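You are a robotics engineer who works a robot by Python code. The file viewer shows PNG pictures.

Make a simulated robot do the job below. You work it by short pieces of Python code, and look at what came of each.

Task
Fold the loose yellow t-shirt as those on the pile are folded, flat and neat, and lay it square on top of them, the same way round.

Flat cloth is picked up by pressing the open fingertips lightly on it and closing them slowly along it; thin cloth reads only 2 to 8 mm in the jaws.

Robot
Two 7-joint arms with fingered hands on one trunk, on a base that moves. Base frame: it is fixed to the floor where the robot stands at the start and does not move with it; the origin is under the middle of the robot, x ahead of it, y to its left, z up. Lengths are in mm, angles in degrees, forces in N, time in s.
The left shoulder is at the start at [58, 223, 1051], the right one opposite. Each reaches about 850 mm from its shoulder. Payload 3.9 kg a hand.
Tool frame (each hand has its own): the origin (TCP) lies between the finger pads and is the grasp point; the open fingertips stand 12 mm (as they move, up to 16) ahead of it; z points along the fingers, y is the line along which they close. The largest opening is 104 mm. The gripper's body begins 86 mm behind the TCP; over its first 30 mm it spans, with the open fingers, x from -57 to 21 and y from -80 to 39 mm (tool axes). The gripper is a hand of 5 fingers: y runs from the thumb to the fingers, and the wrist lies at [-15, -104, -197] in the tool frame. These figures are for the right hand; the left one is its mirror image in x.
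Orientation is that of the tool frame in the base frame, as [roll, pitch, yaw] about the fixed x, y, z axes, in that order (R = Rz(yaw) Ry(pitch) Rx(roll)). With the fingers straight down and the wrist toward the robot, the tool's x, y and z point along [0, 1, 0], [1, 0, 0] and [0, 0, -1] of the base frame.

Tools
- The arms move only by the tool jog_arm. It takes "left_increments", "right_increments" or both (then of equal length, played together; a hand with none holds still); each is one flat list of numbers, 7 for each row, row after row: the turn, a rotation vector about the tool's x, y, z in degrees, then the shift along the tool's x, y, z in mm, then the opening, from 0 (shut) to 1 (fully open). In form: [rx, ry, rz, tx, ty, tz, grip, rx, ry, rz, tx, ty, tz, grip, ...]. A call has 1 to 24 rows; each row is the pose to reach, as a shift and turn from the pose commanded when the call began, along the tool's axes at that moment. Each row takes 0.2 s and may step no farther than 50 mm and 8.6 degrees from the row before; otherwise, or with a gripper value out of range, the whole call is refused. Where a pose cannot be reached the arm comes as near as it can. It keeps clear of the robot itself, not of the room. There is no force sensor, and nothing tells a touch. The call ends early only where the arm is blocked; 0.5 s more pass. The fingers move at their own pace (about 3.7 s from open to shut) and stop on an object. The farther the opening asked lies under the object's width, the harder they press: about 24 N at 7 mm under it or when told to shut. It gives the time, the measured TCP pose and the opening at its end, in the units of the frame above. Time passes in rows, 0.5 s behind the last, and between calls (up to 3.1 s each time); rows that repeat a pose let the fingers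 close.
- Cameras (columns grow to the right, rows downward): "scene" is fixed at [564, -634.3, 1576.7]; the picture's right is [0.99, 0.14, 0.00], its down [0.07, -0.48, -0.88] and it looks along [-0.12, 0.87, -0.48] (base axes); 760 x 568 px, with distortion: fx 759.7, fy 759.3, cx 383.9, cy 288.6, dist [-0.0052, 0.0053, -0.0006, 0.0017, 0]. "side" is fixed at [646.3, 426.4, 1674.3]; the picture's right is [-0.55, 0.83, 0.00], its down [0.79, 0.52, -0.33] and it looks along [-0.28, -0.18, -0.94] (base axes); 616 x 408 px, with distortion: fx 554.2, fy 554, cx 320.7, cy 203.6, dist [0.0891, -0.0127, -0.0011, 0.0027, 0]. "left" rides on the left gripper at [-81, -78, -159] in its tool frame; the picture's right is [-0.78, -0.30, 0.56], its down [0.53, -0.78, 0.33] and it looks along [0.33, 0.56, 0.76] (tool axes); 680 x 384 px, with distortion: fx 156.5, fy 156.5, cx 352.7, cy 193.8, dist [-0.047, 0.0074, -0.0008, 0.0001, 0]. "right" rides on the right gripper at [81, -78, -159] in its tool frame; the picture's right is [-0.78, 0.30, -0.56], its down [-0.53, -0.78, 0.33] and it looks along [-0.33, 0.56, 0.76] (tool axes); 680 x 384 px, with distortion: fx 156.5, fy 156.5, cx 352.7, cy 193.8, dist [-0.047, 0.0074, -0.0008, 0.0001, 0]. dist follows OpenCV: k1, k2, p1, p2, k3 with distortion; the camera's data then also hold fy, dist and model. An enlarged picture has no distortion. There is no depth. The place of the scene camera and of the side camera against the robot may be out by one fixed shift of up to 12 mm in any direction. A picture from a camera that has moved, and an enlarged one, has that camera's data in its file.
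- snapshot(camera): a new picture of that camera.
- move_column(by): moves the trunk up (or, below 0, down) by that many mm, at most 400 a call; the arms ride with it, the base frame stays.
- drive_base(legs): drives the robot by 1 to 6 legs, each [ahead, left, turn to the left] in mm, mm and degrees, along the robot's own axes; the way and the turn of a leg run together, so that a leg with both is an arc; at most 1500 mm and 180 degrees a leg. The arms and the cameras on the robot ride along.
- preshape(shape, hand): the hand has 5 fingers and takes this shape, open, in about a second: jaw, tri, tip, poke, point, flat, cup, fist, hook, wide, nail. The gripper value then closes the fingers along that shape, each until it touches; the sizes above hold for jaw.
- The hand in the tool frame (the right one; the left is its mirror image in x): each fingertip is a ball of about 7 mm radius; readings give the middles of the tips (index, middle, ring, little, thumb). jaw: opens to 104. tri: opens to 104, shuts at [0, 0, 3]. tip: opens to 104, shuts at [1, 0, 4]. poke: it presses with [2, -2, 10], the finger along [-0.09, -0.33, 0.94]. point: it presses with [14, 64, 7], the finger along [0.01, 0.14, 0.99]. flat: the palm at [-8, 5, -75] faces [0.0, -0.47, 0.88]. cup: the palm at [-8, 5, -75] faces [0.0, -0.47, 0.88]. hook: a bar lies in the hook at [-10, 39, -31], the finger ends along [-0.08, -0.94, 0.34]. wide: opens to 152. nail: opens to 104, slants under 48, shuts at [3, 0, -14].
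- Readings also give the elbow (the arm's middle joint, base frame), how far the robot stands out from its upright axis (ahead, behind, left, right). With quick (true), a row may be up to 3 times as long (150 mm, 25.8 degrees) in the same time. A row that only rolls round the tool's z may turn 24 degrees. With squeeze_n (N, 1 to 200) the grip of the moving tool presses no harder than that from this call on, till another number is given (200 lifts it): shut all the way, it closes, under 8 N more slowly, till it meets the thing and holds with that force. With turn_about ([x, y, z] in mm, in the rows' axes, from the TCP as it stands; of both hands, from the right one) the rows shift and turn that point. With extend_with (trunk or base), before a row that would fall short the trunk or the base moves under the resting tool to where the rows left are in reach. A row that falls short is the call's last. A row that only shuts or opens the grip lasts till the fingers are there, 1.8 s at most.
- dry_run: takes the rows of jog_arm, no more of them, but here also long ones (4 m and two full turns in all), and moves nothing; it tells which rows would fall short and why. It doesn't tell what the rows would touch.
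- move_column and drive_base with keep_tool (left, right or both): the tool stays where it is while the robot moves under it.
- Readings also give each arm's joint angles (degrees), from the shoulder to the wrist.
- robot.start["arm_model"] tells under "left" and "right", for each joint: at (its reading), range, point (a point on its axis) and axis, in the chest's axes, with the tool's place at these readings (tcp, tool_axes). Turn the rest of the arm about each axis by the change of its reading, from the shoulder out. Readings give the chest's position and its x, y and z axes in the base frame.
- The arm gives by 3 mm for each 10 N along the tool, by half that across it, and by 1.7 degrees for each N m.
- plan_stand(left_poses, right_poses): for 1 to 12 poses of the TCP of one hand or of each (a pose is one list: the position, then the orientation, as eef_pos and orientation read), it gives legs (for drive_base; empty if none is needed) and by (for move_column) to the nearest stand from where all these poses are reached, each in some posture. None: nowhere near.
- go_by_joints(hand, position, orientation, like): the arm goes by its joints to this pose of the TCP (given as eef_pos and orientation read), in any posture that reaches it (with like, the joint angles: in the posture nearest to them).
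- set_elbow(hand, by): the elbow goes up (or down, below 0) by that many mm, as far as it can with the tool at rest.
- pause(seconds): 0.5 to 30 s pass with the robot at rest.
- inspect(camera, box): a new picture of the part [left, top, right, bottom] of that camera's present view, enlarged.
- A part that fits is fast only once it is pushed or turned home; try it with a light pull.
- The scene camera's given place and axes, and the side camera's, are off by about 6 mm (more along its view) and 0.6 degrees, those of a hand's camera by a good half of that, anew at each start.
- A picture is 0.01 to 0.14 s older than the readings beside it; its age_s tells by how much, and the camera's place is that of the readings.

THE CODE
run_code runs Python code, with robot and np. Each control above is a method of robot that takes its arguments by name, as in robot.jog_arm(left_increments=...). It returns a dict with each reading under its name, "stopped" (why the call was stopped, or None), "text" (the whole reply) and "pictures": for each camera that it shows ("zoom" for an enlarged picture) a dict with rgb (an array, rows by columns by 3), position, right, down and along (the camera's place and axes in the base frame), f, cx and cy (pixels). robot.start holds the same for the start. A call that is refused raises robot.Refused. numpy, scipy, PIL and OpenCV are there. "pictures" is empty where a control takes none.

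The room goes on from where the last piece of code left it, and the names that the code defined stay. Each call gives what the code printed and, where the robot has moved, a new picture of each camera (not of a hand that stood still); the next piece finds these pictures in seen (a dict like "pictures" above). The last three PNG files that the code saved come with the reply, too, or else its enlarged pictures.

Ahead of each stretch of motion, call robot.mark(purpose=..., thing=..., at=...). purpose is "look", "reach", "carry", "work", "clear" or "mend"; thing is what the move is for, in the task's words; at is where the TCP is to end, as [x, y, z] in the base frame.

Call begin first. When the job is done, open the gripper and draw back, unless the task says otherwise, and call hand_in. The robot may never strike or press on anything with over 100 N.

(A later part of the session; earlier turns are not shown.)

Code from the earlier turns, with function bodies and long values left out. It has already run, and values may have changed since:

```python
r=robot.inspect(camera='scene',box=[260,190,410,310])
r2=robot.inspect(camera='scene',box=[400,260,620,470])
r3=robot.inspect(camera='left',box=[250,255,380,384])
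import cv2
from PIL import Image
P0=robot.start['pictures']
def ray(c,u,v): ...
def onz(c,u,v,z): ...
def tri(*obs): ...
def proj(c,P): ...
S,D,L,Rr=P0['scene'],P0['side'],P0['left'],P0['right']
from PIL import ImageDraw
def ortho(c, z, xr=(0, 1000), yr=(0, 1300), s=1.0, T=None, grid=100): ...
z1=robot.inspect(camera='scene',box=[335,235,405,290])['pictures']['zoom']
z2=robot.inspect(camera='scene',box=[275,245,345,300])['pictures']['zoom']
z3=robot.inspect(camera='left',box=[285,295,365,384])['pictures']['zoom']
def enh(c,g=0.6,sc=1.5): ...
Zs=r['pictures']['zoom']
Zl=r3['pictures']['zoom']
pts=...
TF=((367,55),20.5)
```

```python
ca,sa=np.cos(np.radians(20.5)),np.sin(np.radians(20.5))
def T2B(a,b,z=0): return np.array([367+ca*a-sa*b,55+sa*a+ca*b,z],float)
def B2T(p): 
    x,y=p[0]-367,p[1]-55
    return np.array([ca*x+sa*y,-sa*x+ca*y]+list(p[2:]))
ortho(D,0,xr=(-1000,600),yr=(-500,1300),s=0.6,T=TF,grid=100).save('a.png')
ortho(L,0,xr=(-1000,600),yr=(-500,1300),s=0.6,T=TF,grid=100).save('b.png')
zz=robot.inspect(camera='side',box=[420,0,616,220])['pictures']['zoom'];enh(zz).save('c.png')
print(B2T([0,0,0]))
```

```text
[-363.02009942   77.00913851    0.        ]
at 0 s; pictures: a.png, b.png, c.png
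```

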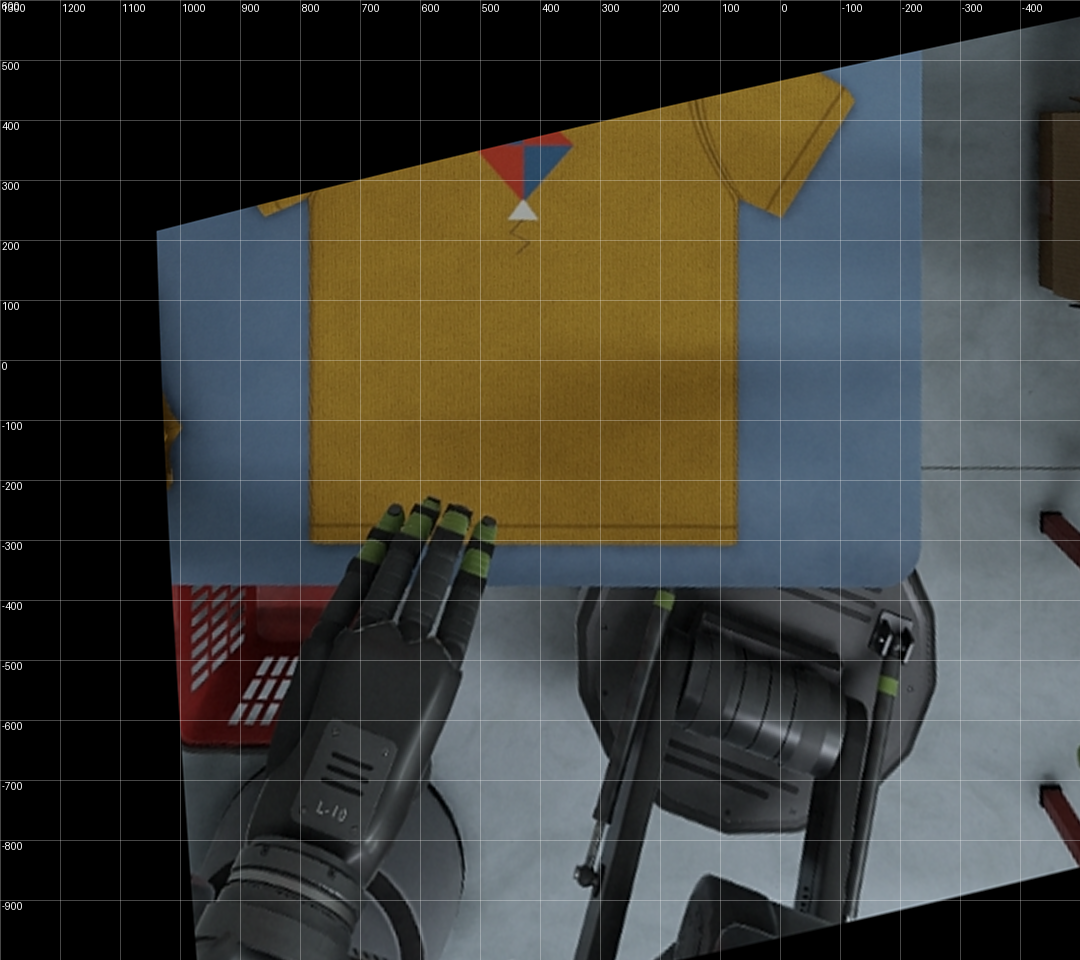

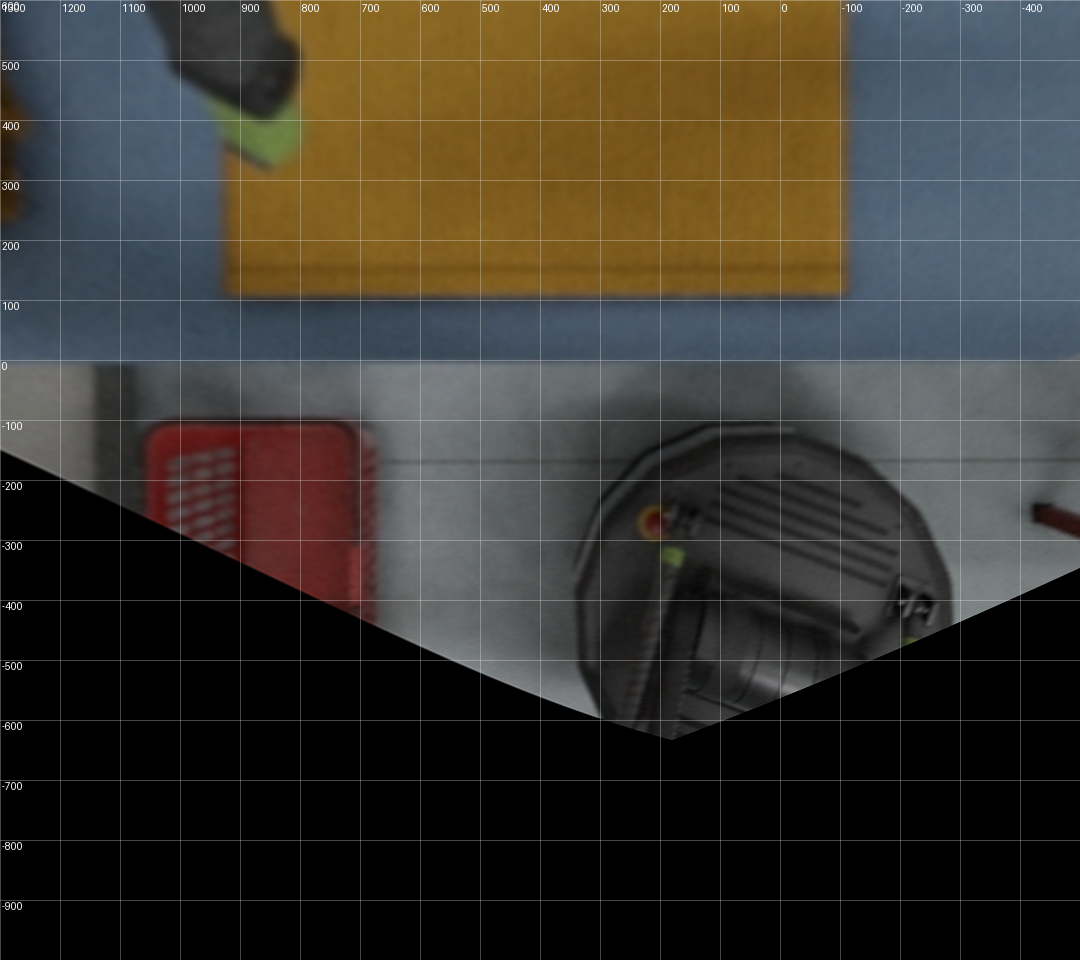

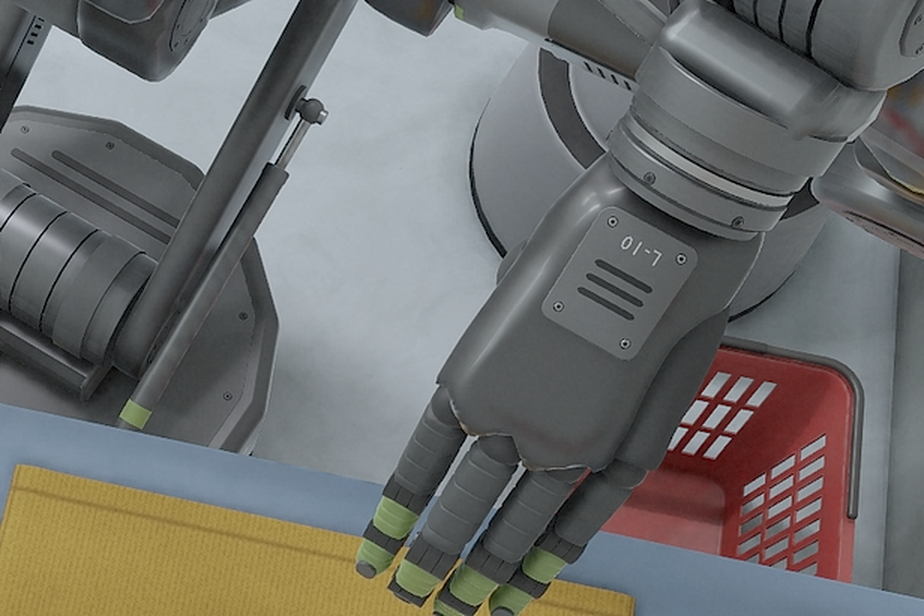

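```python
from scipy.spatial.transform import Rotation as Rot
from scipy.optimize import least_squares
AM=robot.start['arm_model']
def ony(c,u,v,y):
    o,r=ray(c,u,v); return (o+r*(y-o[1])/r[1]).round()
for uv in [(113,298),(113,430),(84,478),(28,432),(30,505),(90,225),(75,247)]:
    print(uv,[ony(S,*uv,y) for y in (-110,0,110)])
print('basket rim',tri((S,147,454),(D,612,140)))
for z in (150,200,250,300): print(z,B2T(onz(L,431,323,z)).round(),B2T(onz(L,403,355,z)).round(),B2T(onz(D,602,132,z)).round(),B2T(onz(S,147,454,z)).round(),B2T(onz(S,100,459,z)).round())
def toolR(yaw,pitch=0,side=0):
    # yaw: direction of tool y in table frame; pitch>0: fingers tip toward tool y
    R0=np.array([[0,1,0],[1,0,0],[0,0,-1.]]).T
    return Rot.from_euler('z',yaw+20.5,degrees=True).as_matrix()@R0@Rot.from_euler('x',-pitch,degrees=True).as_matrix()@Rot.from_euler('y',side,degrees=True).as_matrix()
def pose6(a,b,z,yaw=0,pitch=0,side=0):
    return list(T2B(a,b,z))+list(Rot.from_matrix(toolR(yaw,pitch,side)).as_euler('xyz',degrees=True))
print(toolR(-20.5,30).round(2))
ps=robot.plan_stand(left_poses=[pose6(45,505,835),pose6(45,505,1320,0,40),pose6(490,505,840)],right_poses=[pose6(45,188,835),pose6(45,188,1320,0,40),pose6(490,188,840)])
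print(ps)
```

```text
(113, 298) [array([ 257., -110., 1258.]), array([ 192.,    0., 1191.]), array([ 128.,  110., 1125.])]
(113, 430) [array([ 230., -110., 1112.]), array([ 160.,    0., 1014.]), array([ 90., 110., 917.])]
(84, 478) [array([ 187., -110., 1046.]), array([108.,   0., 934.]), array([ 29., 110., 823.])]
(28, 432) [array([ 140., -110., 1099.]), array([ 51.,   0., 999.]), array([-38., 110., 898.])]
(30, 505) [array([ 118., -110.,  999.]), array([ 24.,   0., 878.]), array([-69., 110., 757.])]
(90, 225) [array([ 249., -110., 1326.]), array([ 183.,    0., 1273.]), array([ 117.,  110., 1220.])]
(75, 247) [array([ 232., -110., 1305.]), array([ 162.,    0., 1248.]), array([  93.,  110., 1191.])]
basket rim (array([-232.9,  684.7,  370.7]), [42.2, 42.2])
150 [-88. 698. 150.] [-107.  951.  150.] [-539.  894.  150.] [-351. 1023.  150.] [-478. 1030.  150.]
200 [-83. 681. 200.] [-102.  922.  200.] [-508.  873.  200.] [-341.  962.  200.] [-463.  968.  200.]
250 [-79. 664. 250.] [-97. 894. 250.] [-478.  852.  250.] [-331.  901.  250.] [-448.  907.  250.]
300 [-75. 647. 300.] [-92. 865. 300.] [-447.  831.  300.] [-320.  840.  300.] [-434.  846.  300.]
[[ 0.    0.87  0.5 ]
 [ 1.    0.    0.  ]
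 [ 0.    0.5  -0.87]]
{'stopped': None, 'text': 'legs: None\nby: None', 'legs': None, 'by': None, 'pictures': {}}
at 0 s; pictures: scene, side
```

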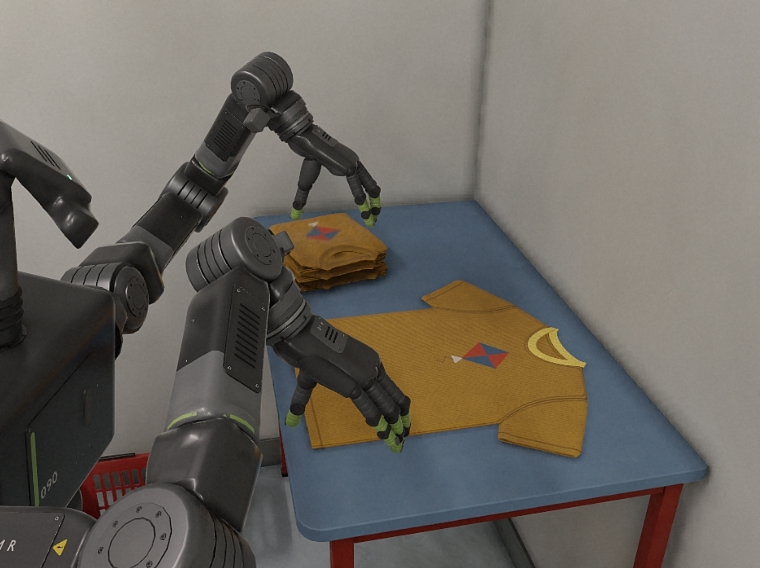

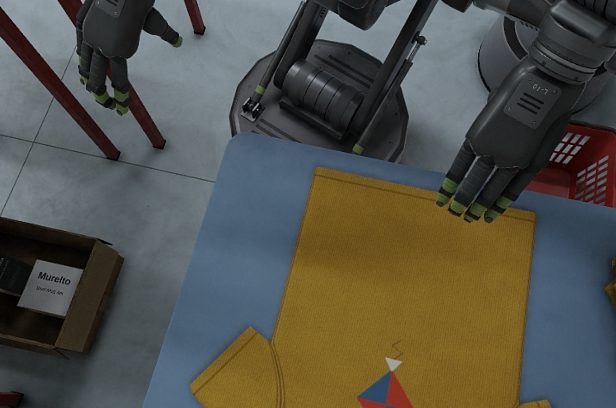

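```python
def fk(side,q,full=False):
    m=AM[side];R=np.eye(3);t=np.zeros(3);pts=[]
    for i in range(7):
        ax=np.array(m['axis'][i]);ax=ax/np.linalg.norm(ax);p=np.array(m['point'][i])
        pts.append(R@p+t)
        Ri=Rot.from_rotvec(ax*np.radians(q[i]-m['at'][i])).as_matrix()
        t=t+R@(p-Ri@p);R=R@Ri
    P=R@np.array(m['tcp'])+t;RR=R@np.array(m['tool_axes']).T
    return (P,RR,np.array(pts)) if full else (P,RR)
def chest(a,b,head,dz=0,pitch=9.64,dx=19.3):
    Rz=Rot.from_euler('z',head+20.5,degrees=True).as_matrix()
    return T2B(a,b,0)+Rz@np.array([dx,0,1056.8+dz]),Rz@Rot.from_euler('y',pitch,degrees=True).as_matrix()
def ik(side,C,P,R,q0=None,w=0.02):
    m=AM[side];lo,hi=np.array(m['range']).T
    q0=np.clip(np.array(m['at'] if q0 is None else q0,float),lo+1,hi-1)
    p=C[1].T@(P-C[0]);Rr=C[1].T@R
    def f(q):
        a,b=fk(side,q)
        return np.r_[a-p,Rot.from_matrix(b.T@Rr).as_rotvec()*200,w*(q-q0)]
    s=least_squares(f,q0,bounds=(lo,hi))
    e=f(s.x);pts=fk(side,s.x,True)[2]@C[1].T+C[0]
    return s.x,np.linalg.norm(e[:3]),np.degrees(np.linalg.norm(e[3:6])/200),pts
def trypath(side,C,poses,q0=None,pr=True):
    q=q0;out=[]
    for p in poses:
        q,e,er,pts=ik(side,C,T2B(*p[:3]),toolR(*p[3:]),q)
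        if pr: print(side,p,'err %.0f %.0f'%(e,er),q.round(),'elb',B2T(pts[3]).round(),'wr',B2T(pts[5]).round())
    return q
for A,dz in [(-230,100),(-230,200),(-180,200)]:
    print(A,dz)
    trypath('left',chest(A,346,0,dz),[(45,505,835,0,0),(45,505,1050,0,10),(45,505,1200,0,30),(45,505,1320,0,45),(200,505,1170,0,20),(350,505,1000,0,0),(490,505,840,0,0)])
for P in [[(45,505,835),(490,505,840)],[(45,505,835),(45,505,1320,0,40)],[(45,505,835)],[(490,505,840)],[(45,505,1320,0,40)],[(45,505,1320,0,70)]]:
    ps=robot.plan_stand(left_poses=[pose6(*p) for p in P],right_poses=[pose6(p[0],692-p[1],*p[2:]) for p in P]);print(P,ps['legs'],ps['by'])
```

```text
-230 100
left (45, 505, 835, 0, 0) err 46 9 [  18.   29.  -45.  144.   -0. -113.   51.] elb [-115.  714.  864.] wr [-1.000e+00  4.800e+02  1.018e+03]
left (45, 505, 1050, 0, 10) err 52 16 [ 114.   39.  -65.  144.   94. -115.  102.] elb [  84.  757. 1226.] wr [  -5.  474. 1286.]
left (45, 505, 1200, 0, 30) err 28 8 [ 144.   43.  -56.  144.  104. -115.  100.] elb [-1.000e+00  7.790e+02  1.335e+03] wr [-120.  502. 1370.]
left (45, 505, 1320, 0, 45) err 0 0 [ 154.   47.  -52.  143.   92. -115.   91.] elb [ -44.  794. 1350.] wr [-168.  520. 1386.]
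left (200, 505, 1170, 0, 20) err 0 0 [125.  52. -74. 137.  69. -97.  81.] elb [  21.  814. 1248.] wr [  34.  520. 1320.]
left (350, 505, 1000, 0, 0) err 0 0 [104.  43. -87. 103.  62. -77.  64.] elb [  82.  774. 1172.] wr [ 246.  520. 1197.]
left (490, 505, 840, 0, 0) err 0 0 [ 89.  23. -92.  58.  58. -51.  47.] elb [ 132.  676. 1093.] wr [ 385.  520. 1037.]
-230 200
left (45, 505, 835, 0, 0) err 0 0 [-14.  32. -32. 141. -15. -76.  46.] elb [-272.  730.  985.] wr [ -59.  520. 1032.]
left (45, 505, 1050, 0, 10) err 71 21 [  10.  -23.  -42.  144.  -66. -115.   -8.] elb [-156.  427.  955.] wr [ -13.  398. 1221.]
left (45, 505, 1200, 0, 30) err 85 28 [  27.  -23.  -71.  144.  -97. -115.   -5.] elb [-77. 422. 973.] wr [-105.  343. 1264.]
left (45, 505, 1320, 0, 45) err 93 30 [  57.  -23.  -59.  144.  -87. -115.  -10.] elb [  51.  423. 1058.] wr [ -87.  360. 1321.]
left (200, 505, 1170, 0, 20) err 22 4 [  43.  -23.   -7.  144.  -29. -115.  -17.] elb [   9.  437. 1010.] wr [  47.  505. 1303.]
left (350, 505, 1000, 0, 0) err 0 0 [ 44. -19.   8. 103. -18. -97. -11.] elb [  18.  466. 1004.] wr [ 245.  520. 1197.]
left (490, 505, 840, 0, 0) err 0 0 [ 58. -10.  13.  44. -14. -54.  -2.] elb [  83.  517. 1051.] wr [ 385.  520. 1037.]
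-180 200
left (45, 505, 835, 0, 0) err 1 0 [-27.  31. -32. 144. -24. -71.  46.] elb [-279.  727. 1012.] wr [ -59.  520. 1031.]
left (45, 505, 1050, 0, 10) err 79 25 [  -9.  -23.  -65.  144.  -90. -107.    0.] elb [-209.  423.  969.] wr [ -41.  351. 1211.]
left (45, 505, 1200, 0, 30) err 92 21 [ -66.  -23. -120.  144. -146.  -63.   19.] elb [-410.  423. 1187.] wr [-164.  360. 1352.]
left (45, 505, 1320, 0, 45) err 68 13 [ -66.  -23. -147.  144. -155.  -54.    6.] elb [-414.  429. 1193.] wr [-207.  422. 1414.]
left (200, 505, 1170, 0, 20) err 57 10 [  39.  -23.  -19.  144.  -43. -115.  -15.] elb [  42.  433. 1001.] wr [  83.  465. 1299.]
left (350, 505, 1000, 0, 0) err 0 0 [  37.  -20.    6.  115.  -19. -102.  -13.] elb [ 37. 457. 986.] wr [ 245.  520. 1197.]
left (490, 505, 840, 0, 0) err 0 0 [ 46. -13.  12.  65. -14. -63.  -6.] elb [  85.  500. 1006.] wr [ 385.  520. 1037.]
[(45, 505, 835), (490, 505, 840)] [[225.0, 375.0, 0.0], [0.0, 0.0, 15.0]] 200.0
[(45, 505, 835), (45, 505, 1320, 0, 40)] [] 100.0
[(45, 505, 835)] [] 0.0
[(490, 505, 840)] [[150.0, 300.0, 0.0], [0.0, 0.0, 15.0]] 0.0
[(45, 505, 1320, 0, 40)] [] 100.0
[(45, 505, 1320, 0, 70)] [] 100.0
at 0 s; pictures: scene, side
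```

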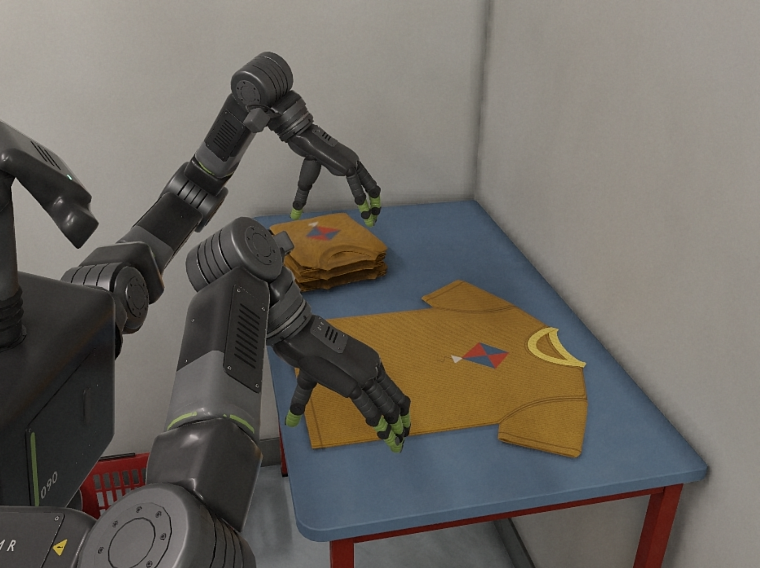

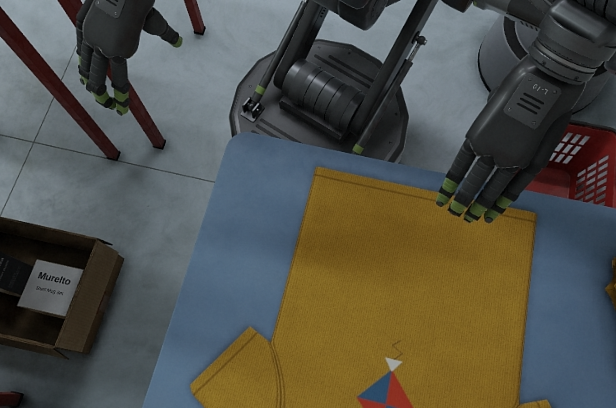

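```python
for A,dz in [(-370,100),(-370,150)]:
    print(A,dz)
    for side,b0,b1 in [('left',505,434),('right',188,117)]:
        q=trypath(side,chest(A,310,0,dz),[(45,b0,950,0,0),(45,b0,835,0,0),(90,b0,950,0,5),(100,b0,1050,0,10),(80,(b0+b1)/2,1200,0,25),(20,b1,1320,0,40),(150,b1,1200,0,25),(320,b1,1020,0,5)])
        trypath(side,chest(-180,290,0,dz),[(320,b1,1020,0,5),(490,b1,840,0,0)],q)
```

```text
-370 100
left (45, 505, 950, 0, 0) err 0 0 [  44.   38.  -26.  140.   36. -114.   50.] elb [-149.  728.  946.] wr [ -59.  520. 1147.]
left (45, 505, 835, 0, 0) err 0 0 [ 26.  43. -33. 135.  20. -92.  50.] elb [-226.  747.  919.] wr [ -59.  520. 1032.]
left (90, 505, 950, 0, 5) err 0 0 [  45.   39.  -28.  134.   31. -105.   47.] elb [-145.  729.  950.] wr [ -31.  520. 1137.]
left (100, 505, 1050, 0, 10) err 0 0 [  63.   37.  -27.  134.   40. -115.   48.] elb [ -88.  720. 1005.] wr [ -37.  520. 1226.]
left (80, 469.5, 1200, 0, 25) err 0 0 [ 100.   41.  -44.  134.   55. -115.   66.] elb [ -54.  733. 1167.] wr [ -98.  485. 1335.]
left (20, 434, 1320, 0, 40) err 0 0 [ 131.   37.  -54.  132.   65. -115.   78.] elb [ -87.  716. 1302.] wr [-187.  449. 1404.]
left (150, 434, 1200, 0, 25) err 0 0 [113.  40. -67. 121.  53. -98.  70.] elb [ -58.  727. 1219.] wr [ -28.  449. 1335.]
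left (320, 434, 1020, 0, 5) err 0 0 [ 97.  26. -75.  76.  53. -75.  50.] elb [ -10.  659. 1143.] wr [ 199.  449. 1207.]
left (320, 434, 1020, 0, 5) err 0 0 [ 95.  46. -73. 124.  54. -92.  73.] elb [ 119.  733. 1138.] wr [ 199.  449. 1207.]
left (490, 434, 840, 0, 0) err 0 0 [ 82.  29. -82.  75.  46. -61.  54.] elb [ 162.  651. 1065.] wr [ 386.  449. 1037.]
right (45, 188, 950, 0, 0) err 0 0 [  93.   44.  -84.  137. -129.   95.  -90.] elb [ -65. -129. 1125.] wr [ -59.  173. 1147.]
right (45, 188, 835, 0, 0) err 0 0 [  80.   44.  -96.  132. -151.   86.  -87.] elb [ -77. -128. 1065.] wr [ -59.  173. 1032.]
right (90, 188, 950, 0, 5) err 0 0 [  93.   44.  -86.  132. -136.   91.  -94.] elb [ -64. -128. 1123.] wr [ -31.  173. 1137.]
right (100, 188, 1050, 0, 10) err 0 0 [ 104.   43.  -78.  131. -125.   96.  -97.] elb [ -60. -124. 1172.] wr [ -37.  173. 1226.]
right (80, 152.5, 1200, 0, 25) err 0 0 [ 119.   48.  -66.  133. -117.  101. -104.] elb [ -96. -148. 1233.] wr [ -98.  137. 1335.]
right (20, 117, 1320, 0, 40) err 0 0 [ 132.   53.  -55.  134. -110.  105. -110.] elb [-142. -168. 1273.] wr [-187.  102. 1404.]
right (150, 117, 1200, 0, 25) err 0 0 [ 114.   52.  -68.  122. -122.   90. -116.] elb [-106. -163. 1210.] wr [ -28.  102. 1335.]
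right (320, 117, 1020, 0, 5) err 0 0 [  98.   35.  -77.   78. -123.   71. -135.] elb [ -32.  -85. 1147.] wr [ 199.  102. 1207.]
right (320, 117, 1020, 0, 5) err 0 0 [  97.   51.  -75.  125. -124.   88. -109.] elb [  99. -178. 1146.] wr [ 199.  102. 1207.]
right (490, 117, 840, 0, 0) err 0 0 [  83.   32.  -84.   76. -132.   59. -127.] elb [ 155.  -92. 1071.] wr [ 385.  102. 1037.]
-370 150
left (45, 505, 950, 0, 0) err 0 0 [-57. 125.  50. 139.  43. -66.  98.] elb [-123.  790. 1269.] wr [ -59.  520. 1147.]
left (45, 505, 835, 0, 0) err 0 0 [-66. 140.  31. 130.  18. -59. 124.] elb [ -57.  731. 1250.] wr [ -59.  520. 1032.]
left (90, 505, 950, 0, 5) err 0 0 [-45. 139.  32. 133.  35. -54. 114.] elb [ -97.  739. 1336.] wr [ -31.  520. 1137.]
left (100, 505, 1050, 0, 10) err 0 0 [-27. 137.  33. 136.  50. -52. 104.] elb [-153.  748. 1389.] wr [ -37.  520. 1226.]
left (80, 469.5, 1200, 0, 25) err 0 0 [ -7. 138.  44. 140.  64. -59. 102.] elb [-226.  738. 1440.] wr [ -98.  485. 1335.]
left (20, 434, 1320, 0, 40) err 0 0 [ 10. 141.  57. 140.  77. -66. 102.] elb [-302.  722. 1468.] wr [-187.  449. 1404.]
left (150, 434, 1200, 0, 25) err 0 0 [-19. 147.  48. 126.  62. -57. 101.] elb [-165.  696. 1443.] wr [ -28.  449. 1335.]
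left (320, 434, 1020, 0, 5) err 23 5 [-66. 147.  68.  86.  63. -49.  68.] elb [ -35.  694. 1265.] wr [ 174.  482. 1204.]
left (320, 434, 1020, 0, 5) err 0 0 [-59. 135.  67. 125.  54. -70.  90.] elb [ 109.  728. 1283.] wr [ 199.  449. 1207.]
left (490, 434, 840, 0, 0) err 73 9 [-66. 147.  42.  90.  47. -26.  93.] elb [ 155.  678. 1257.] wr [ 332.  518. 1071.]
right (45, 188, 950, 0, 0) err 0 0 [  89.   44.  -91.  136. -139.   91.  -88.] elb [ -69. -130. 1152.] wr [ -59.  173. 1147.]
right (45, 188, 835, 0, 0) err 0 0 [  76.   43. -101.  127. -158.   82.  -85.] elb [ -81. -123. 1094.] wr [ -59.  173. 1032.]
right (90, 188, 950, 0, 5) err 0 0 [  89.   44.  -92.  130. -144.   87.  -91.] elb [ -67. -128. 1152.] wr [ -31.  173. 1137.]
right (100, 188, 1050, 0, 10) err 0 0 [  99.   44.  -84.  133. -133.   92.  -94.] elb [ -62. -128. 1200.] wr [ -37.  173. 1226.]
right (80, 152.5, 1200, 0, 25) err 0 0 [ 114.   51.  -71.  139. -123.   98.  -99.] elb [ -99. -157. 1263.] wr [ -98.  137. 1335.]
right (20, 117, 1320, 0, 40) err 0 0 [ 129.   57.  -58.  143. -113.  103. -104.] elb [-150. -182. 1303.] wr [-187.  102. 1404.]
right (150, 117, 1200, 0, 25) err 0 0 [ 110.   55.  -73.  128. -128.   86. -111.] elb [-114. -174. 1242.] wr [ -28.  102. 1335.]
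right (320, 117, 1020, 0, 5) err 0 0 [  95.   35.  -81.   79. -125.   66. -132.] elb [ -35.  -89. 1179.] wr [ 199.  102. 1207.]
right (320, 117, 1020, 0, 5) err 0 0 [  92.   52.  -80.  126. -131.   84. -106.] elb [  94. -181. 1176.] wr [ 199.  102. 1207.]
right (490, 117, 840, 0, 0) err 0 0 [  80.   30.  -87.   72. -135.   54. -125.] elb [ 154.  -83. 1102.] wr [ 385.  102. 1037.]
at 0 s; pictures: none, as the robot has not moved
```

```python
from scipy.spatial.transform import Slerp
ST={'last':robot.start}
CMD={}
def rdpose(r,side):
    return np.array(r[side+'_eef_pos'],float),Rot.from_euler('xyz',r[side+'_orientation'],degrees=True).as_matrix()
def sync(r,sides=('left','right')):
    for s in sides:
        P,R=rdpose(r,s);CMD[s]=[P,R,CMD[s][2] if s in CMD else 1.0]
def tabori(R):
    M=Rot.from_euler('z',-20.5,degrees=True).as_matrix()@R@np.array([[0,1,0],[1,0,0],[0,0,-1.]])
    y,p,s=Rot.from_matrix(M).as_euler('ZYX',degrees=True)
    return np.array([y,-p,s])
def show(r,tips=False):
    ST['last']=r
    x,y,h=r['robot x, y, heading'];print('t',r['clock'],'stopped',r['stopped'],'base',B2T([x,y]).round(),round(h-20.5,1),'chest',B2T(r['chest position']).round(),'pitch',round(np.degrees(np.arcsin(-r['chest axes'][0][2])),1))
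    for s in ('left','right'):
        P,R=rdpose(r,s)
        print(' ',s,B2T(P).round(1),tabori(R).round(1),'w',r[s+'_gripper_width'],'dev',(P-CMD[s][0]).round(1) if s in CMD else None,'q',np.round(r[s+'_joint angles']),'elb',B2T(r[s+'_elbow']).round())
        if tips: print('    tips',r[s+'_fingertips'])
def leg_to(a,b,head,r=None):
    r=r or ST['last'];x,y,h=r['robot x, y, heading']
    d=T2B(a,b)[:2]-np.array([x,y]);hh=np.radians(h)
    d=np.array([[np.cos(hh),np.sin(hh)],[-np.sin(hh),np.cos(hh)]])@d
    th=np.radians(head+20.5-h)
    if abs(th)>1e-4:
        V=np.array([[np.sin(th),-(1-np.cos(th))],[1-np.cos(th),np.sin(th)]])/th;d=np.linalg.solve(V,d)
    return [float(d[0]),float(d[1]),float(np.degrees(th))]
print(tabori(toolR(10,20,30)))
robot.mark(purpose='reach',thing='loose yellow t-shirt',at=[float(v) for v in T2B(45,505,835)])
r=robot.move_column(by=100);sync(r);show(r)
lg=leg_to(-370,310,0);print(lg)
r=robot.drive_base(legs=[lg]);sync(r);show(r);print(r['text'])
```

```text
[10. 20. 30.]
t 1.8 stopped None base [-363.   79.] -20.5 chest [-376.   84. 1160.] pitch 2.9
  left [ 109.5  364.8 1205.1] [-20.5   0.2  -0.1] w 103.6 dev [0. 0. 0.] q [ 28.  99.  18. 110. 100. -93.  23.] elb [-154.  582. 1216.]
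  right [  52.9  -56.6 1141.5] [-20.5  -0.3  -0.3] w 103.6 dev [0. 0. 0.] q [ 114.   16.  -79.  103. -104.  100.  -95.] elb [-163. -311. 1277.]
[-48.746401618338766, 227.23693021625792, 20.5]
t 4.3 stopped None base [-371.  305.] 0.1 chest [-386.  309. 1160.] pitch 2.9
  left [ -29.8  741.4 1206.1] [-0.   0.2 -0. ] w 103.6 dev [0. 0. 0.] q [ 28.  99.  18. 110. 100. -93.  23.] elb [-353.  853. 1218.]
  right [  65.3  326.6 1142.8] [-0.  -0.1 -0.1] w 103.6 dev [0. 0. 0.] q [ 114.   16.  -79.  103. -104.  100.  -95.] elb [ -49.   13. 1277.]
clock: 4.3
left_eef_pos: [79.5, 739.0, 1206.1]
left_orientation: [179.8, 0.0, 110.5]
left_gripper_width: 103.6
left_shape: jaw
left_fingertips: [[-5.7, 57.9, 3.5], [10.7, 60.0, 3.9], [27.7, 60.1, -0.8], [43.3, 57.2, -19.3], [0.2, -59.2, 2.8]]
left_joint angles: [27.8, 98.8, 18.5, 110.3, 100.0, -92.7, 22.8]
left_elbow: [-262.0, 730.0, 1218.0]
right_eef_pos: [313.8, 383.8, 1142.8]
right_orientation: [-179.9, 0.1, 110.5]
right_gripper_width: 103.6
right_shape: jaw
right_fingertips: [[6.3, 57.6, 3.2], [-11.1, 58.9, 4.5], [-28.8, 59.0, 0.1], [-42.0, 57.8, -19.7], [-0.3, -59.2, 1.3]]
right_joint angles: [113.9, 15.8, -79.1, 103.4, -103.6, 99.6, -95.0]
right_elbow: [317.0, 50.0, 1277.0]
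trunk travel left (down, up): [-275.0, 117.0]
robot x, y, heading: [-87.7, 211.0, 20.6]
stands out: [510.0, 380.0, 620.0, 350.0]
chest position: [-102.5, 209.4, 1159.9]
chest axes: [[0.9357, 0.3492, -0.0507], [-0.3497, 0.9369, -0.0019], [0.0468, 0.0195, 0.9987]]
at 4 s; pictures: scene, right, left, side
```

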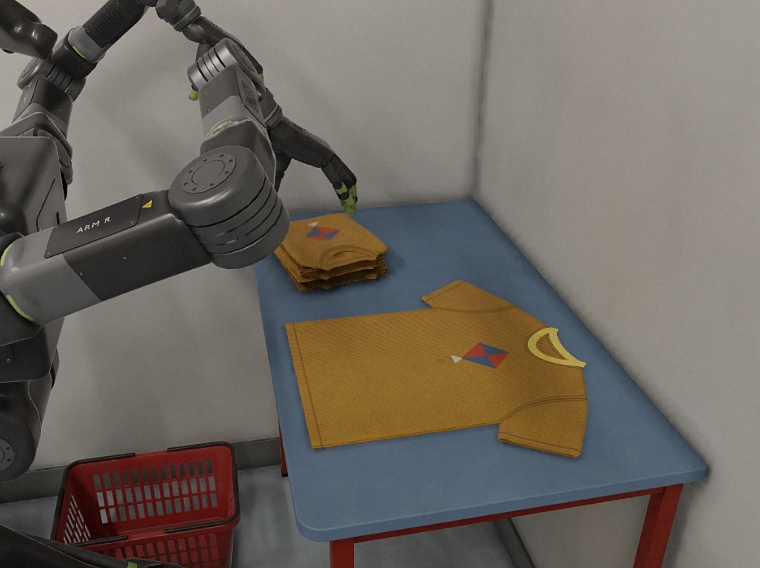

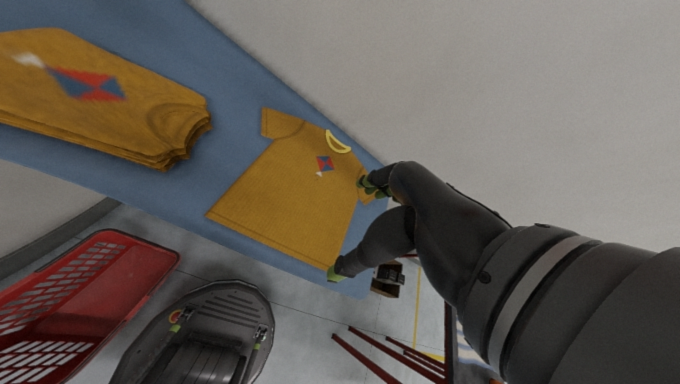

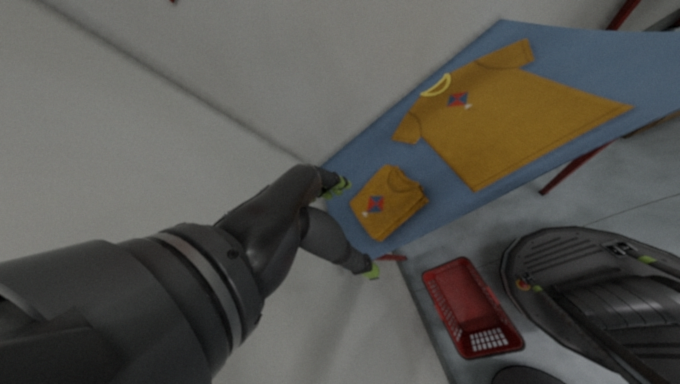

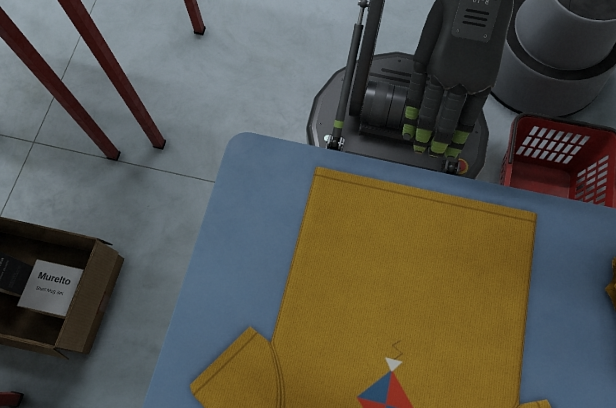

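```python
P1={k:dict(v) for k,v in seen.items()}
R1=ST['last']
Zp_s=robot.inspect(camera='scene',box=[265,200,400,301])['pictures']['zoom']
Zp_r=robot.inspect(camera='right',box=[0,15,230,185])['pictures']['zoom']
Zp_l=robot.inspect(camera='left',box=[330,155,450,250])['pictures']['zoom']
enh(Zp_s,0.7,1.5).save('a.png');enh(Zp_r,0.7,1.5).save('b.png');enh(Zp_l,0.7,1.5).save('c.png')
print(Zp_s['rgb'].shape,Zp_r['rgb'].shape,Zp_l['rgb'].shape)
```

```text
(568, 760, 3) (385, 680, 3) (385, 680, 3)
at 4 s; pictures: a.png, b.png, c.png
```

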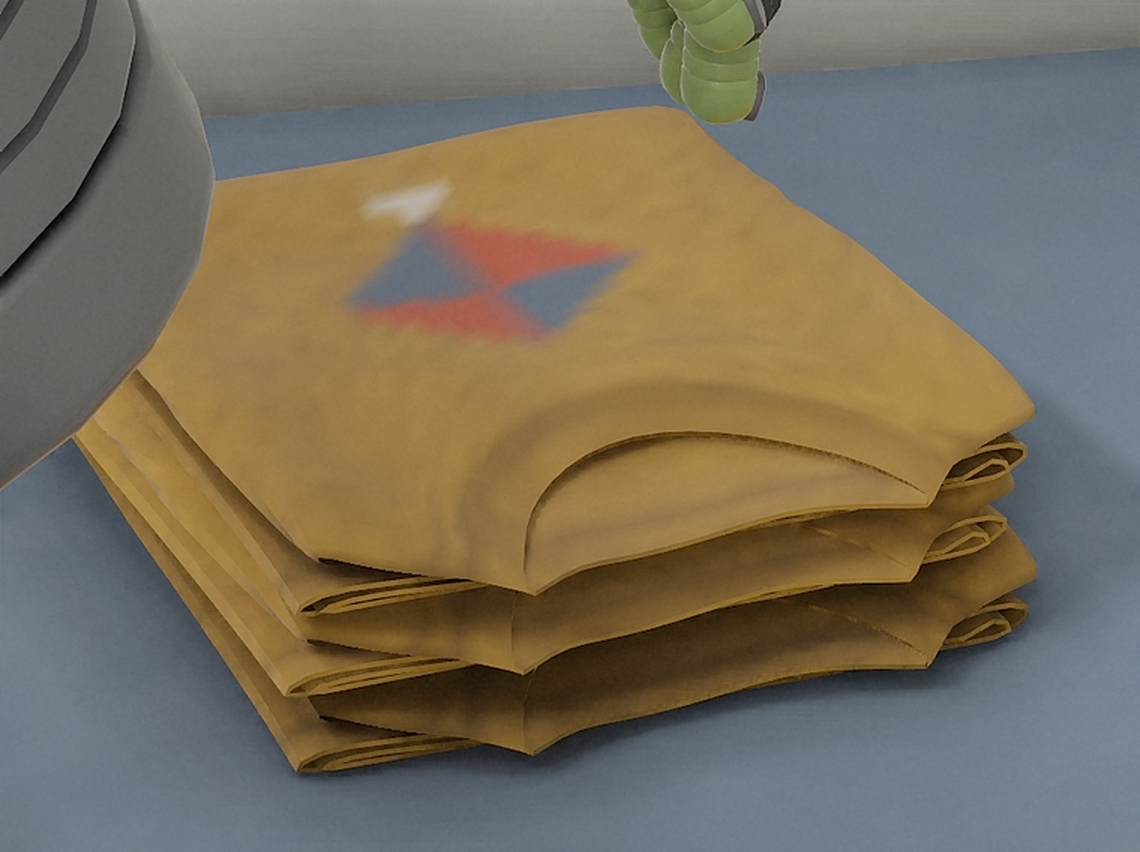

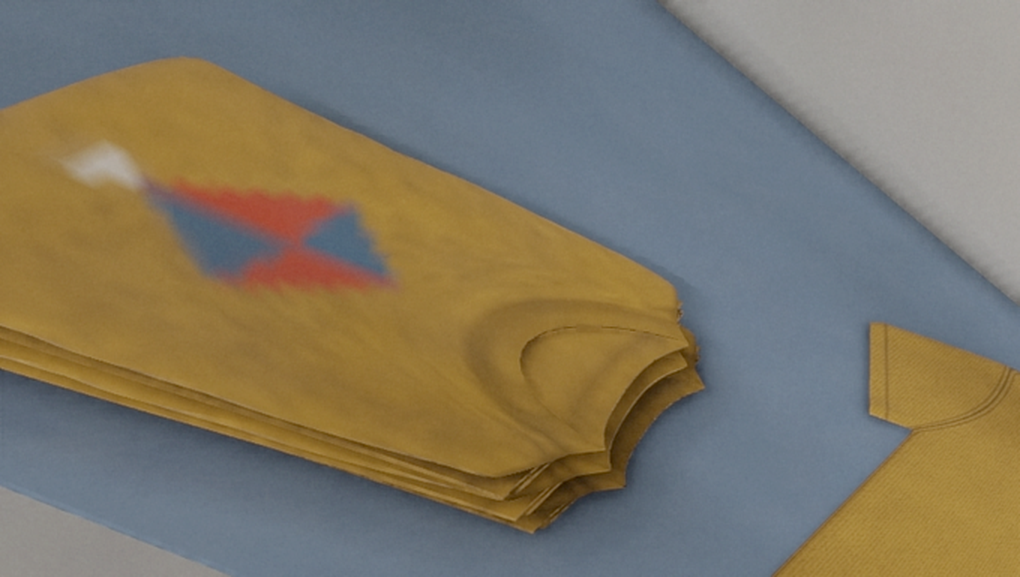

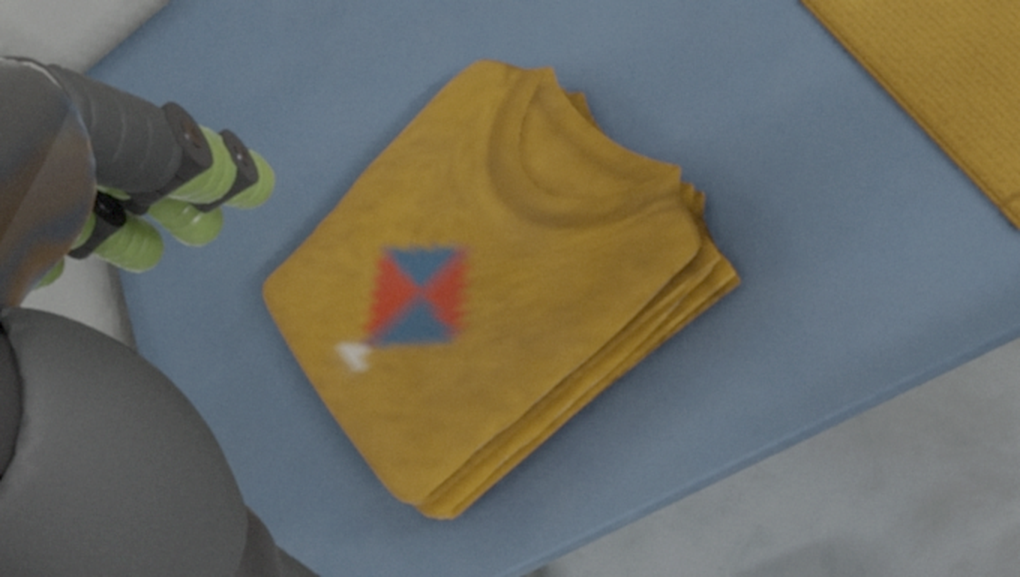

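```python
from scipy.ndimage import map_coordinates
def corr(c,x):
    # x: 3 shift (camera axes) + 3 rot deg (camera axes)
    A=np.array([c['right'],c['down'],c['along']],float).T
    A2=A@Rot.from_rotvec(np.radians(x[3:6])).as_matrix()
    d=dict(c);d['position']=np.array(c['position'],float)+A@x[:3];d['right'],d['down'],d['along']=A2.T
    return d
V0=np.array([(27,163),(27,530),(315,528),(303,570),(402,630),(475,497),(480,190),(405,63),(305,125),(318,162)],float)
SEG=[(0,1),(1,2),(3,4),(4,5),(6,7),(7,8),(9,0)]
views=[('scene',P1['scene']),('side',P1['side']),('left',P0['left']),('right',P0['right']),('left',P1['left']),('right',P1['right'])]
names=['scene','side','left','right']
CX={n:np.zeros(6) for n in names}
def edges(V,z0,W):
    out=[]
    for vi,(n,c) in enumerate(views):
        cc=corr(c,CX[n]);im=c['rgb'].astype(float);ch=im[...,0]-im[...,2]
        for si,(i,j) in enumerate(SEG):
            L_=np.linalg.norm(V[i]-V[j])
            for t in np.linspace(0.15,0.85,max(3,int(L_/35))):
                p=V[i]*(1-t)+V[j]*t;p2=p+(V[j]-V[i])/L_
                if (T2B(*p,z0)-cc['position'])@cc['along']<100: continue
                u,u2=proj(cc,[T2B(*p,z0),T2B(*p2,z0)]);d=(u2-u)/np.linalg.norm(u2-u);nn=np.array([-d[1],d[0]])
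                s=np.linspace(-W,W,81);U=u+s[:,None]*nn
                if U.min()<2 or U[:,0].max()>im.shape[1]-3 or U[:,1].max()>im.shape[0]-3: continue
                v=np.mean([map_coordinates(ch,[U[:,1]+k*d[1],U[:,0]+k*d[0]],order=1) for k in(-1,0,1)],0)
                a,b=v[:6].mean(),v[-6:].mean()
                if not(max(a,b)>60 and min(a,b)<-15): continue
                m=(a+b)/2;k=np.where(np.diff(np.sign(v-m))!=0)[0]
                if len(k)!=1: continue
                k=k[0];ss=s[k]+(s[1]-s[0])*(m-v[k])/(v[k+1]-v[k])
                out.append((vi,si,u+ss*nn))
    return out
def z15(c,u,v): return (c,(u+.5)/1.5-.5,(v+.5)/1.5-.5)
PP={'collar_near':[('scene',*z15(Zp_s,533,594)),('right',*z15(Zp_r,604,451)),('left',*z15(Zp_l,681,167)),('left',Zl,393,138)],
'collar_far':[('scene',*z15(Zp_s,929,505)),('right',*z15(Zp_r,687,344)),('left',*z15(Zp_l,553,68))],
'kite':[('scene',*z15(Zp_s,494,292)),('right',*z15(Zp_r,297,243)),('left',*z15(Zp_l,420,292)),('left',Zl,292,234)],
'collar_near_bot':[('scene',*z15(Zp_s,531,754)),('right',*z15(Zp_r,625,488)),('left',*z15(Zp_l,705,193)),('left',Zl,424,130)],
'collar_far_bot':[('scene',*z15(Zp_s,928,667)),('right',*z15(Zp_r,705,388)),('left',*z15(Zp_l,584,94))],
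'hem_near_bot':[('scene',*z15(Zp_s,299,771)),('right',*z15(Zp_r,533,532)),('left',*z15(Zp_l,740,281)),('left',Zl,445,195)],
'hem_near_top':[('scene',*z15(Zp_s,300,614)),('right',*z15(Zp_r,502,499))],
'sh_near':[('scene',*z15(Zp_s,318,560)),('right',*z15(Zp_r,497,477)),('left',*z15(Zp_l,700,247))]}
def tipsB(r,side):
    P,R=rdpose(r,side);return np.array(r[side+'_fingertips'])@R.T+P
KN=[('side',P0['side'],tipsB(robot.start,'right')[4],(177.5,43)),('scene',P0['scene'],tipsB(robot.start,'right')[4],(291,421)),('scene',Zs,tipsB(robot.start,'left')[4],(190,127))]
for n,c,p,uv in KN: print(n,proj(c,p).round(1),uv)
PX={k:tri(*[o[1:] for o in v])[0] for k,v in PP.items()}
def solve(V,z0,E):
    keys=list(PP)
    x0=np.r_[np.concatenate([CX[n] for n in names]),V.ravel(),z0,np.concatenate([PX[k] for k in keys])]
    def f(x):
        C={n:x[6*i:6*i+6] for i,n in enumerate(names)};Vv=x[24:44].reshape(-1,2);z=x[44];res=[]
        cams=[corr(c,C[n]) for n,c in views]
        for vi in range(len(views)):
            e=[q for q in E if q[0]==vi]
            if not e: continue
            cc=cams[vi];n0=EN[vi]
            r=n0[:,:1]*cc['right']+n0[:,1:]*cc['down']+cc['along'];t=(z-cc['position'][2])/r[:,2];Pw=cc['position']+r*t[:,None]
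            q=np.array(B2T(Pw.T[:2])).T
            ii=np.array([SEG[k[1]] for k in e]);A=Vv[ii[:,0]];d=Vv[ii[:,1]]-A;d/=np.linalg.norm(d,axis=1)[:,None]
            res+=list(((q-A)[:,0]*d[:,1]-(q-A)[:,1]*d[:,0])/2.5)
        for i,k in enumerate(keys):
            p=x[45+3*i:48+3*i]
            for n,c,u,v in PP[k]:
                cc=corr(c,C[n]);dd=np.linalg.norm(p-cc['position'])
                res+=list((proj(cc,p)[0]-[u,v])*dd/cc['f']/(1.0 if n=='scene' else 2.0))
        for n,c,p,uv in KN:
            cc=corr(c,C[n]);dd=np.linalg.norm(p-cc['position']);res+=list((proj(cc,p)[0]-uv)*dd/cc['f']/2.0)
        for n in names:
            s=(8,0.5) if n in('scene','side') else (2.5,0.3)
            res+=list(C[n][:3]/s[0])+list(C[n][3:]/s[1])
        res+=list((Vv-V).ravel()/20)
        return np.array(res)
    EN={}
    for vi,(n,c) in enumerate(views):
        e=[q[2] for q in E if q[0]==vi]
        if e:
            K=np.array([[c['f'],0,c['cx']],[0,c['fy'],c['cy']],[0,0,1]])
            EN[vi]=cv2.undistortPointsIter(np.array(e)[:,None,:],K,np.array(c['dist']),None,None,(3,100,1e-9))[:,0]
    s=least_squares(f,x0,loss='soft_l1');x=s.x
    for i,n in enumerate(names): CX[n]=x[6*i:6*i+6]
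    for i,k in enumerate(keys): PX[k]=x[45+3*i:48+3*i]
    cov=np.linalg.inv(s.jac.T@s.jac)
    print('rms',np.sqrt(np.mean(s.fun**2)),'sd z',np.sqrt(cov[44,44]))
    return x[24:44].reshape(-1,2),x[44]
V,z0=V0.copy(),823
for W in (9,6,5):
    E=edges(V,z0,W);print(np.bincount([e[0] for e in E]));V,z0=solve(V,z0,E)
print(z0,V.round(1));print({k:v.round(2) for k,v in CX.items()});print({k:B2T(v).round(1) for k,v in PX.items()})
```

```text
side [[177.5  43.8]] (177.5, 43)
scene [[300.3 417.4]] (291, 421)
scene [[221.1 121.5]] (190, 127)
[40 29 19 14 39 33]
rms 0.4249355897606364 sd z 1.7469411726938786
[38 28 27 17 36 33]
rms 0.43109205331218237 sd z 1.8141851379797447
[38 28 27 17 37 33]
rms 0.43204726193226217 sd z 1.8087710220486972
824.9543353258503 [[ 39.2 163.7]
 [ 39.  526.8]
 [315.  527.5]
 [308.8 560.9]
 [418.3 633.1]
 [492.7 506. ]
 [492.1 183.4]
 [420.7  61.4]
 [309.  131.5]
 [318.  164.1]]
{'scene': array([ 1.74, -5.82,  5.46, -0.11,  0.43, -0.46]), 'side': array([ 1.82,  1.66, -4.87, -0.08,  0.1 , -0.16]), 'left': array([-0.32, -0.89, -1.96,  0.01,  0.33, -0.02]), 'right': array([ 2.02,  1.37,  3.09, -0.36,  0.31, -0.22])}
{'collar_near': array([140. , 637.3, 870.8]), 'collar_far': array([242.4, 664.4, 871.4]), 'kite': array([155.8, 799.7, 875.3]), 'collar_near_bot': array([137.6, 632.9, 829.5]), 'collar_far_bot': array([240.8, 656.7, 830.3]), 'hem_near_bot': array([ 83. , 645.7, 824.8]), 'hem_near_top': array([ 85.2, 648.9, 865.2]), 'sh_near': array([ 91.2, 652.4, 877.4])}
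at 4 s; pictures: none, as the robot has not moved
```

```python
from scipy.interpolate import PchipInterpolator
def cam(n,c=None): return corr(c if c is not None else seen[n],CX[n])
def cur(side):
    P,R,g=CMD[side];return np.r_[B2T(P),tabori(R),g]
def dense(side,wps,n,ts=None,ease=True):
    W=np.array([cur(side)]+[list(w) for w in wps],float)
    if ts is None:
        d=np.maximum(np.linalg.norm(np.diff(W[:,:3],axis=0),axis=1),5*np.abs(np.diff(W[:,3:6],axis=0)).max(1))+1e-3
        ts=np.r_[0,np.cumsum(d)]/d.sum()
    else: ts=np.r_[0,ts]/ts[-1]
    u=np.arange(1,n+1)/n
    if ease: u=0.55*u+0.45*(0.5-0.5*np.cos(np.pi*u))
    return PchipInterpolator(ts,W,axis=0)(u)
def torows(side,Dn):
    P0_,R0_,_=CMD[side];rows=[]
    for w in Dn:
        P=T2B(*w[:3]);R=toolR(*w[3:6])
        rows+=list(np.degrees(Rot.from_matrix(R0_.T@R).as_rotvec()))+list(R0_.T@(P-P0_))+[float(np.clip(w[6],0,1))]
    return [float(v) for v in rows]
def play(paths,dry=False,tips=False,**kw):
    n=len(next(iter(paths.values())))
    if dry:
        idx=np.unique(np.linspace(0,n-1,min(n,24)).round().astype(int))
        r=robot.dry_run(**{s+'_increments':torows(s,np.array(D_)[idx]) for s,D_ in paths.items()});print(r['text']);return r
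    for k in range(0,n,24):
        r=robot.jog_arm(**{s+'_increments':torows(s,D_[k:k+24]) for s,D_ in paths.items()},**kw)
        for s,D_ in paths.items():
            w=D_[k:k+24][-1];CMD[s]=[T2B(*w[:3]),toolR(*w[3:6]),float(w[6])]
        if r['stopped'] or 'short' in r['text']: print('!!',r['text'][:700]);break
    show(r,tips);return r
def steps(D_,side):
    W=np.vstack([cur(side),D_]);return np.linalg.norm(np.diff(W[:,:3],axis=0),axis=1).max().round(1),max(np.degrees(Rot.from_matrix(toolR(*a[3:6]).T@toolR(*b[3:6])).magnitude()) for a,b in zip(W[:-1],W[1:])).round(1)
G=0.44
pl=dense('left',[(60,560,1040,0,0,0,G),(77,502,880,0,0,0,G)],14)
pr=dense('right',[(77,215,1000,0,0,0,G),(77,189,880,0,0,0,G)],14)
print(steps(pl,'left'),steps(pr,'right'))
play({'left':pl,'right':pr},dry=True)
```

```text
(np.float64(37.3), np.float64(0.0)) (np.float64(26.3), np.float64(0.0))
every row is in reach
left fingertips at the last pose, as now bent (base frame): [[320.0, 567.0, 878.0], [315.0, 583.0, 877.0], [310.0, 599.0, 881.0], [302.0, 612.0, 900.0], [208.0, 531.0, 879.0]]
right fingertips at the last pose, as now bent (base frame): [[425.0, 285.0, 878.0], [432.0, 269.0, 877.0], [438.0, 253.0, 881.0], [441.0, 238.0, 899.0], [317.0, 238.0, 879.0]]
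at 4 s; pictures: scene, side
```

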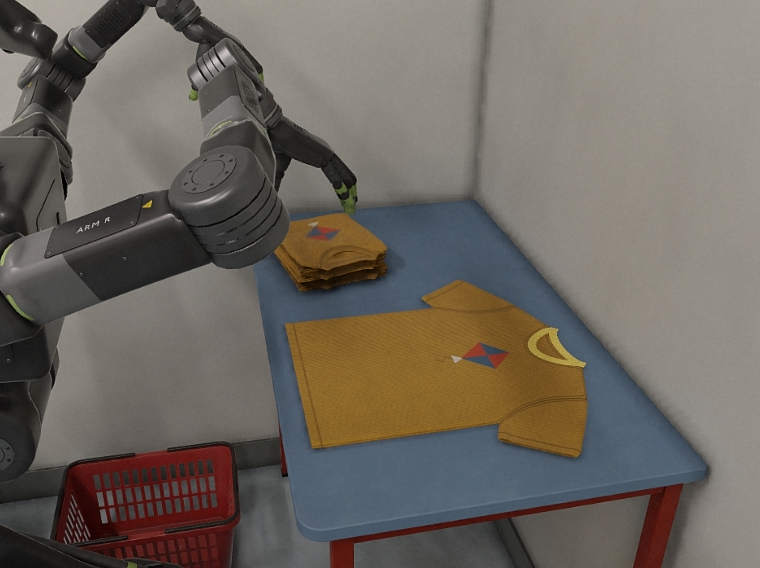

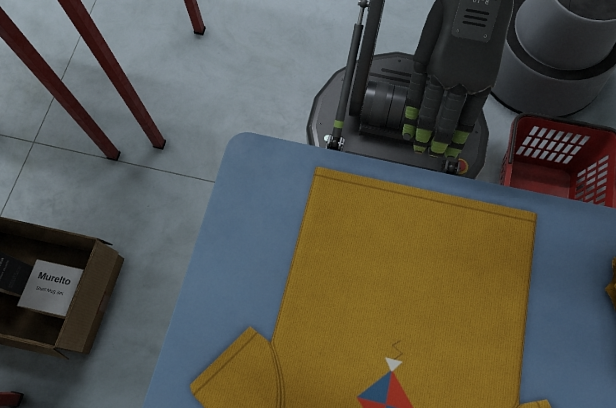

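```python
robot.mark(purpose='reach',thing='hem corners of the loose yellow t-shirt',at=[float(v) for v in T2B(77,502,838)])
pl=dense('left',[(60,560,1040,0,0,0,G),(77,502,860,0,0,0,G)],14)
pr=dense('right',[(77,215,1000,0,0,0,G),(77,189,860,0,0,0,G)],14)
r=play({'left':pl,'right':pr},tips=True)
```

```text
t 8.3 stopped None base [-371.  305.] 0.1 chest [-384.  307. 1160.] pitch 3.0
  left [ 77.2 501.8 860.7] [-0.1 -0.   0.1] w 45.4 dev [ 0.3 -0.1  0.7] q [-62. 139.  37. 124.  38. -51. 107.] elb [-108.  734. 1254.]
    tips [[-5.9, 29.7, 4.7], [10.3, 30.1, 4.7], [26.9, 31.1, -0.5], [41.6, 32.6, -11.9], [0.0, -30.2, 2.6]]
  right [ 76.4 189.  860.1] [-0.  -0.2  0. ] w 45.9 dev [-0.5 -0.2  0.1] q [  84.   41.  -99.  121. -142.   78.  -91.] elb [ -91. -118. 1113.]
    tips [[6.0, 30.1, 3.9], [-11.0, 31.0, 3.4], [-26.8, 30.6, 0.2], [-42.4, 32.9, -11.7], [0.3, -30.9, 3.4]]
at 8 s; pictures: scene, right, left, side
```

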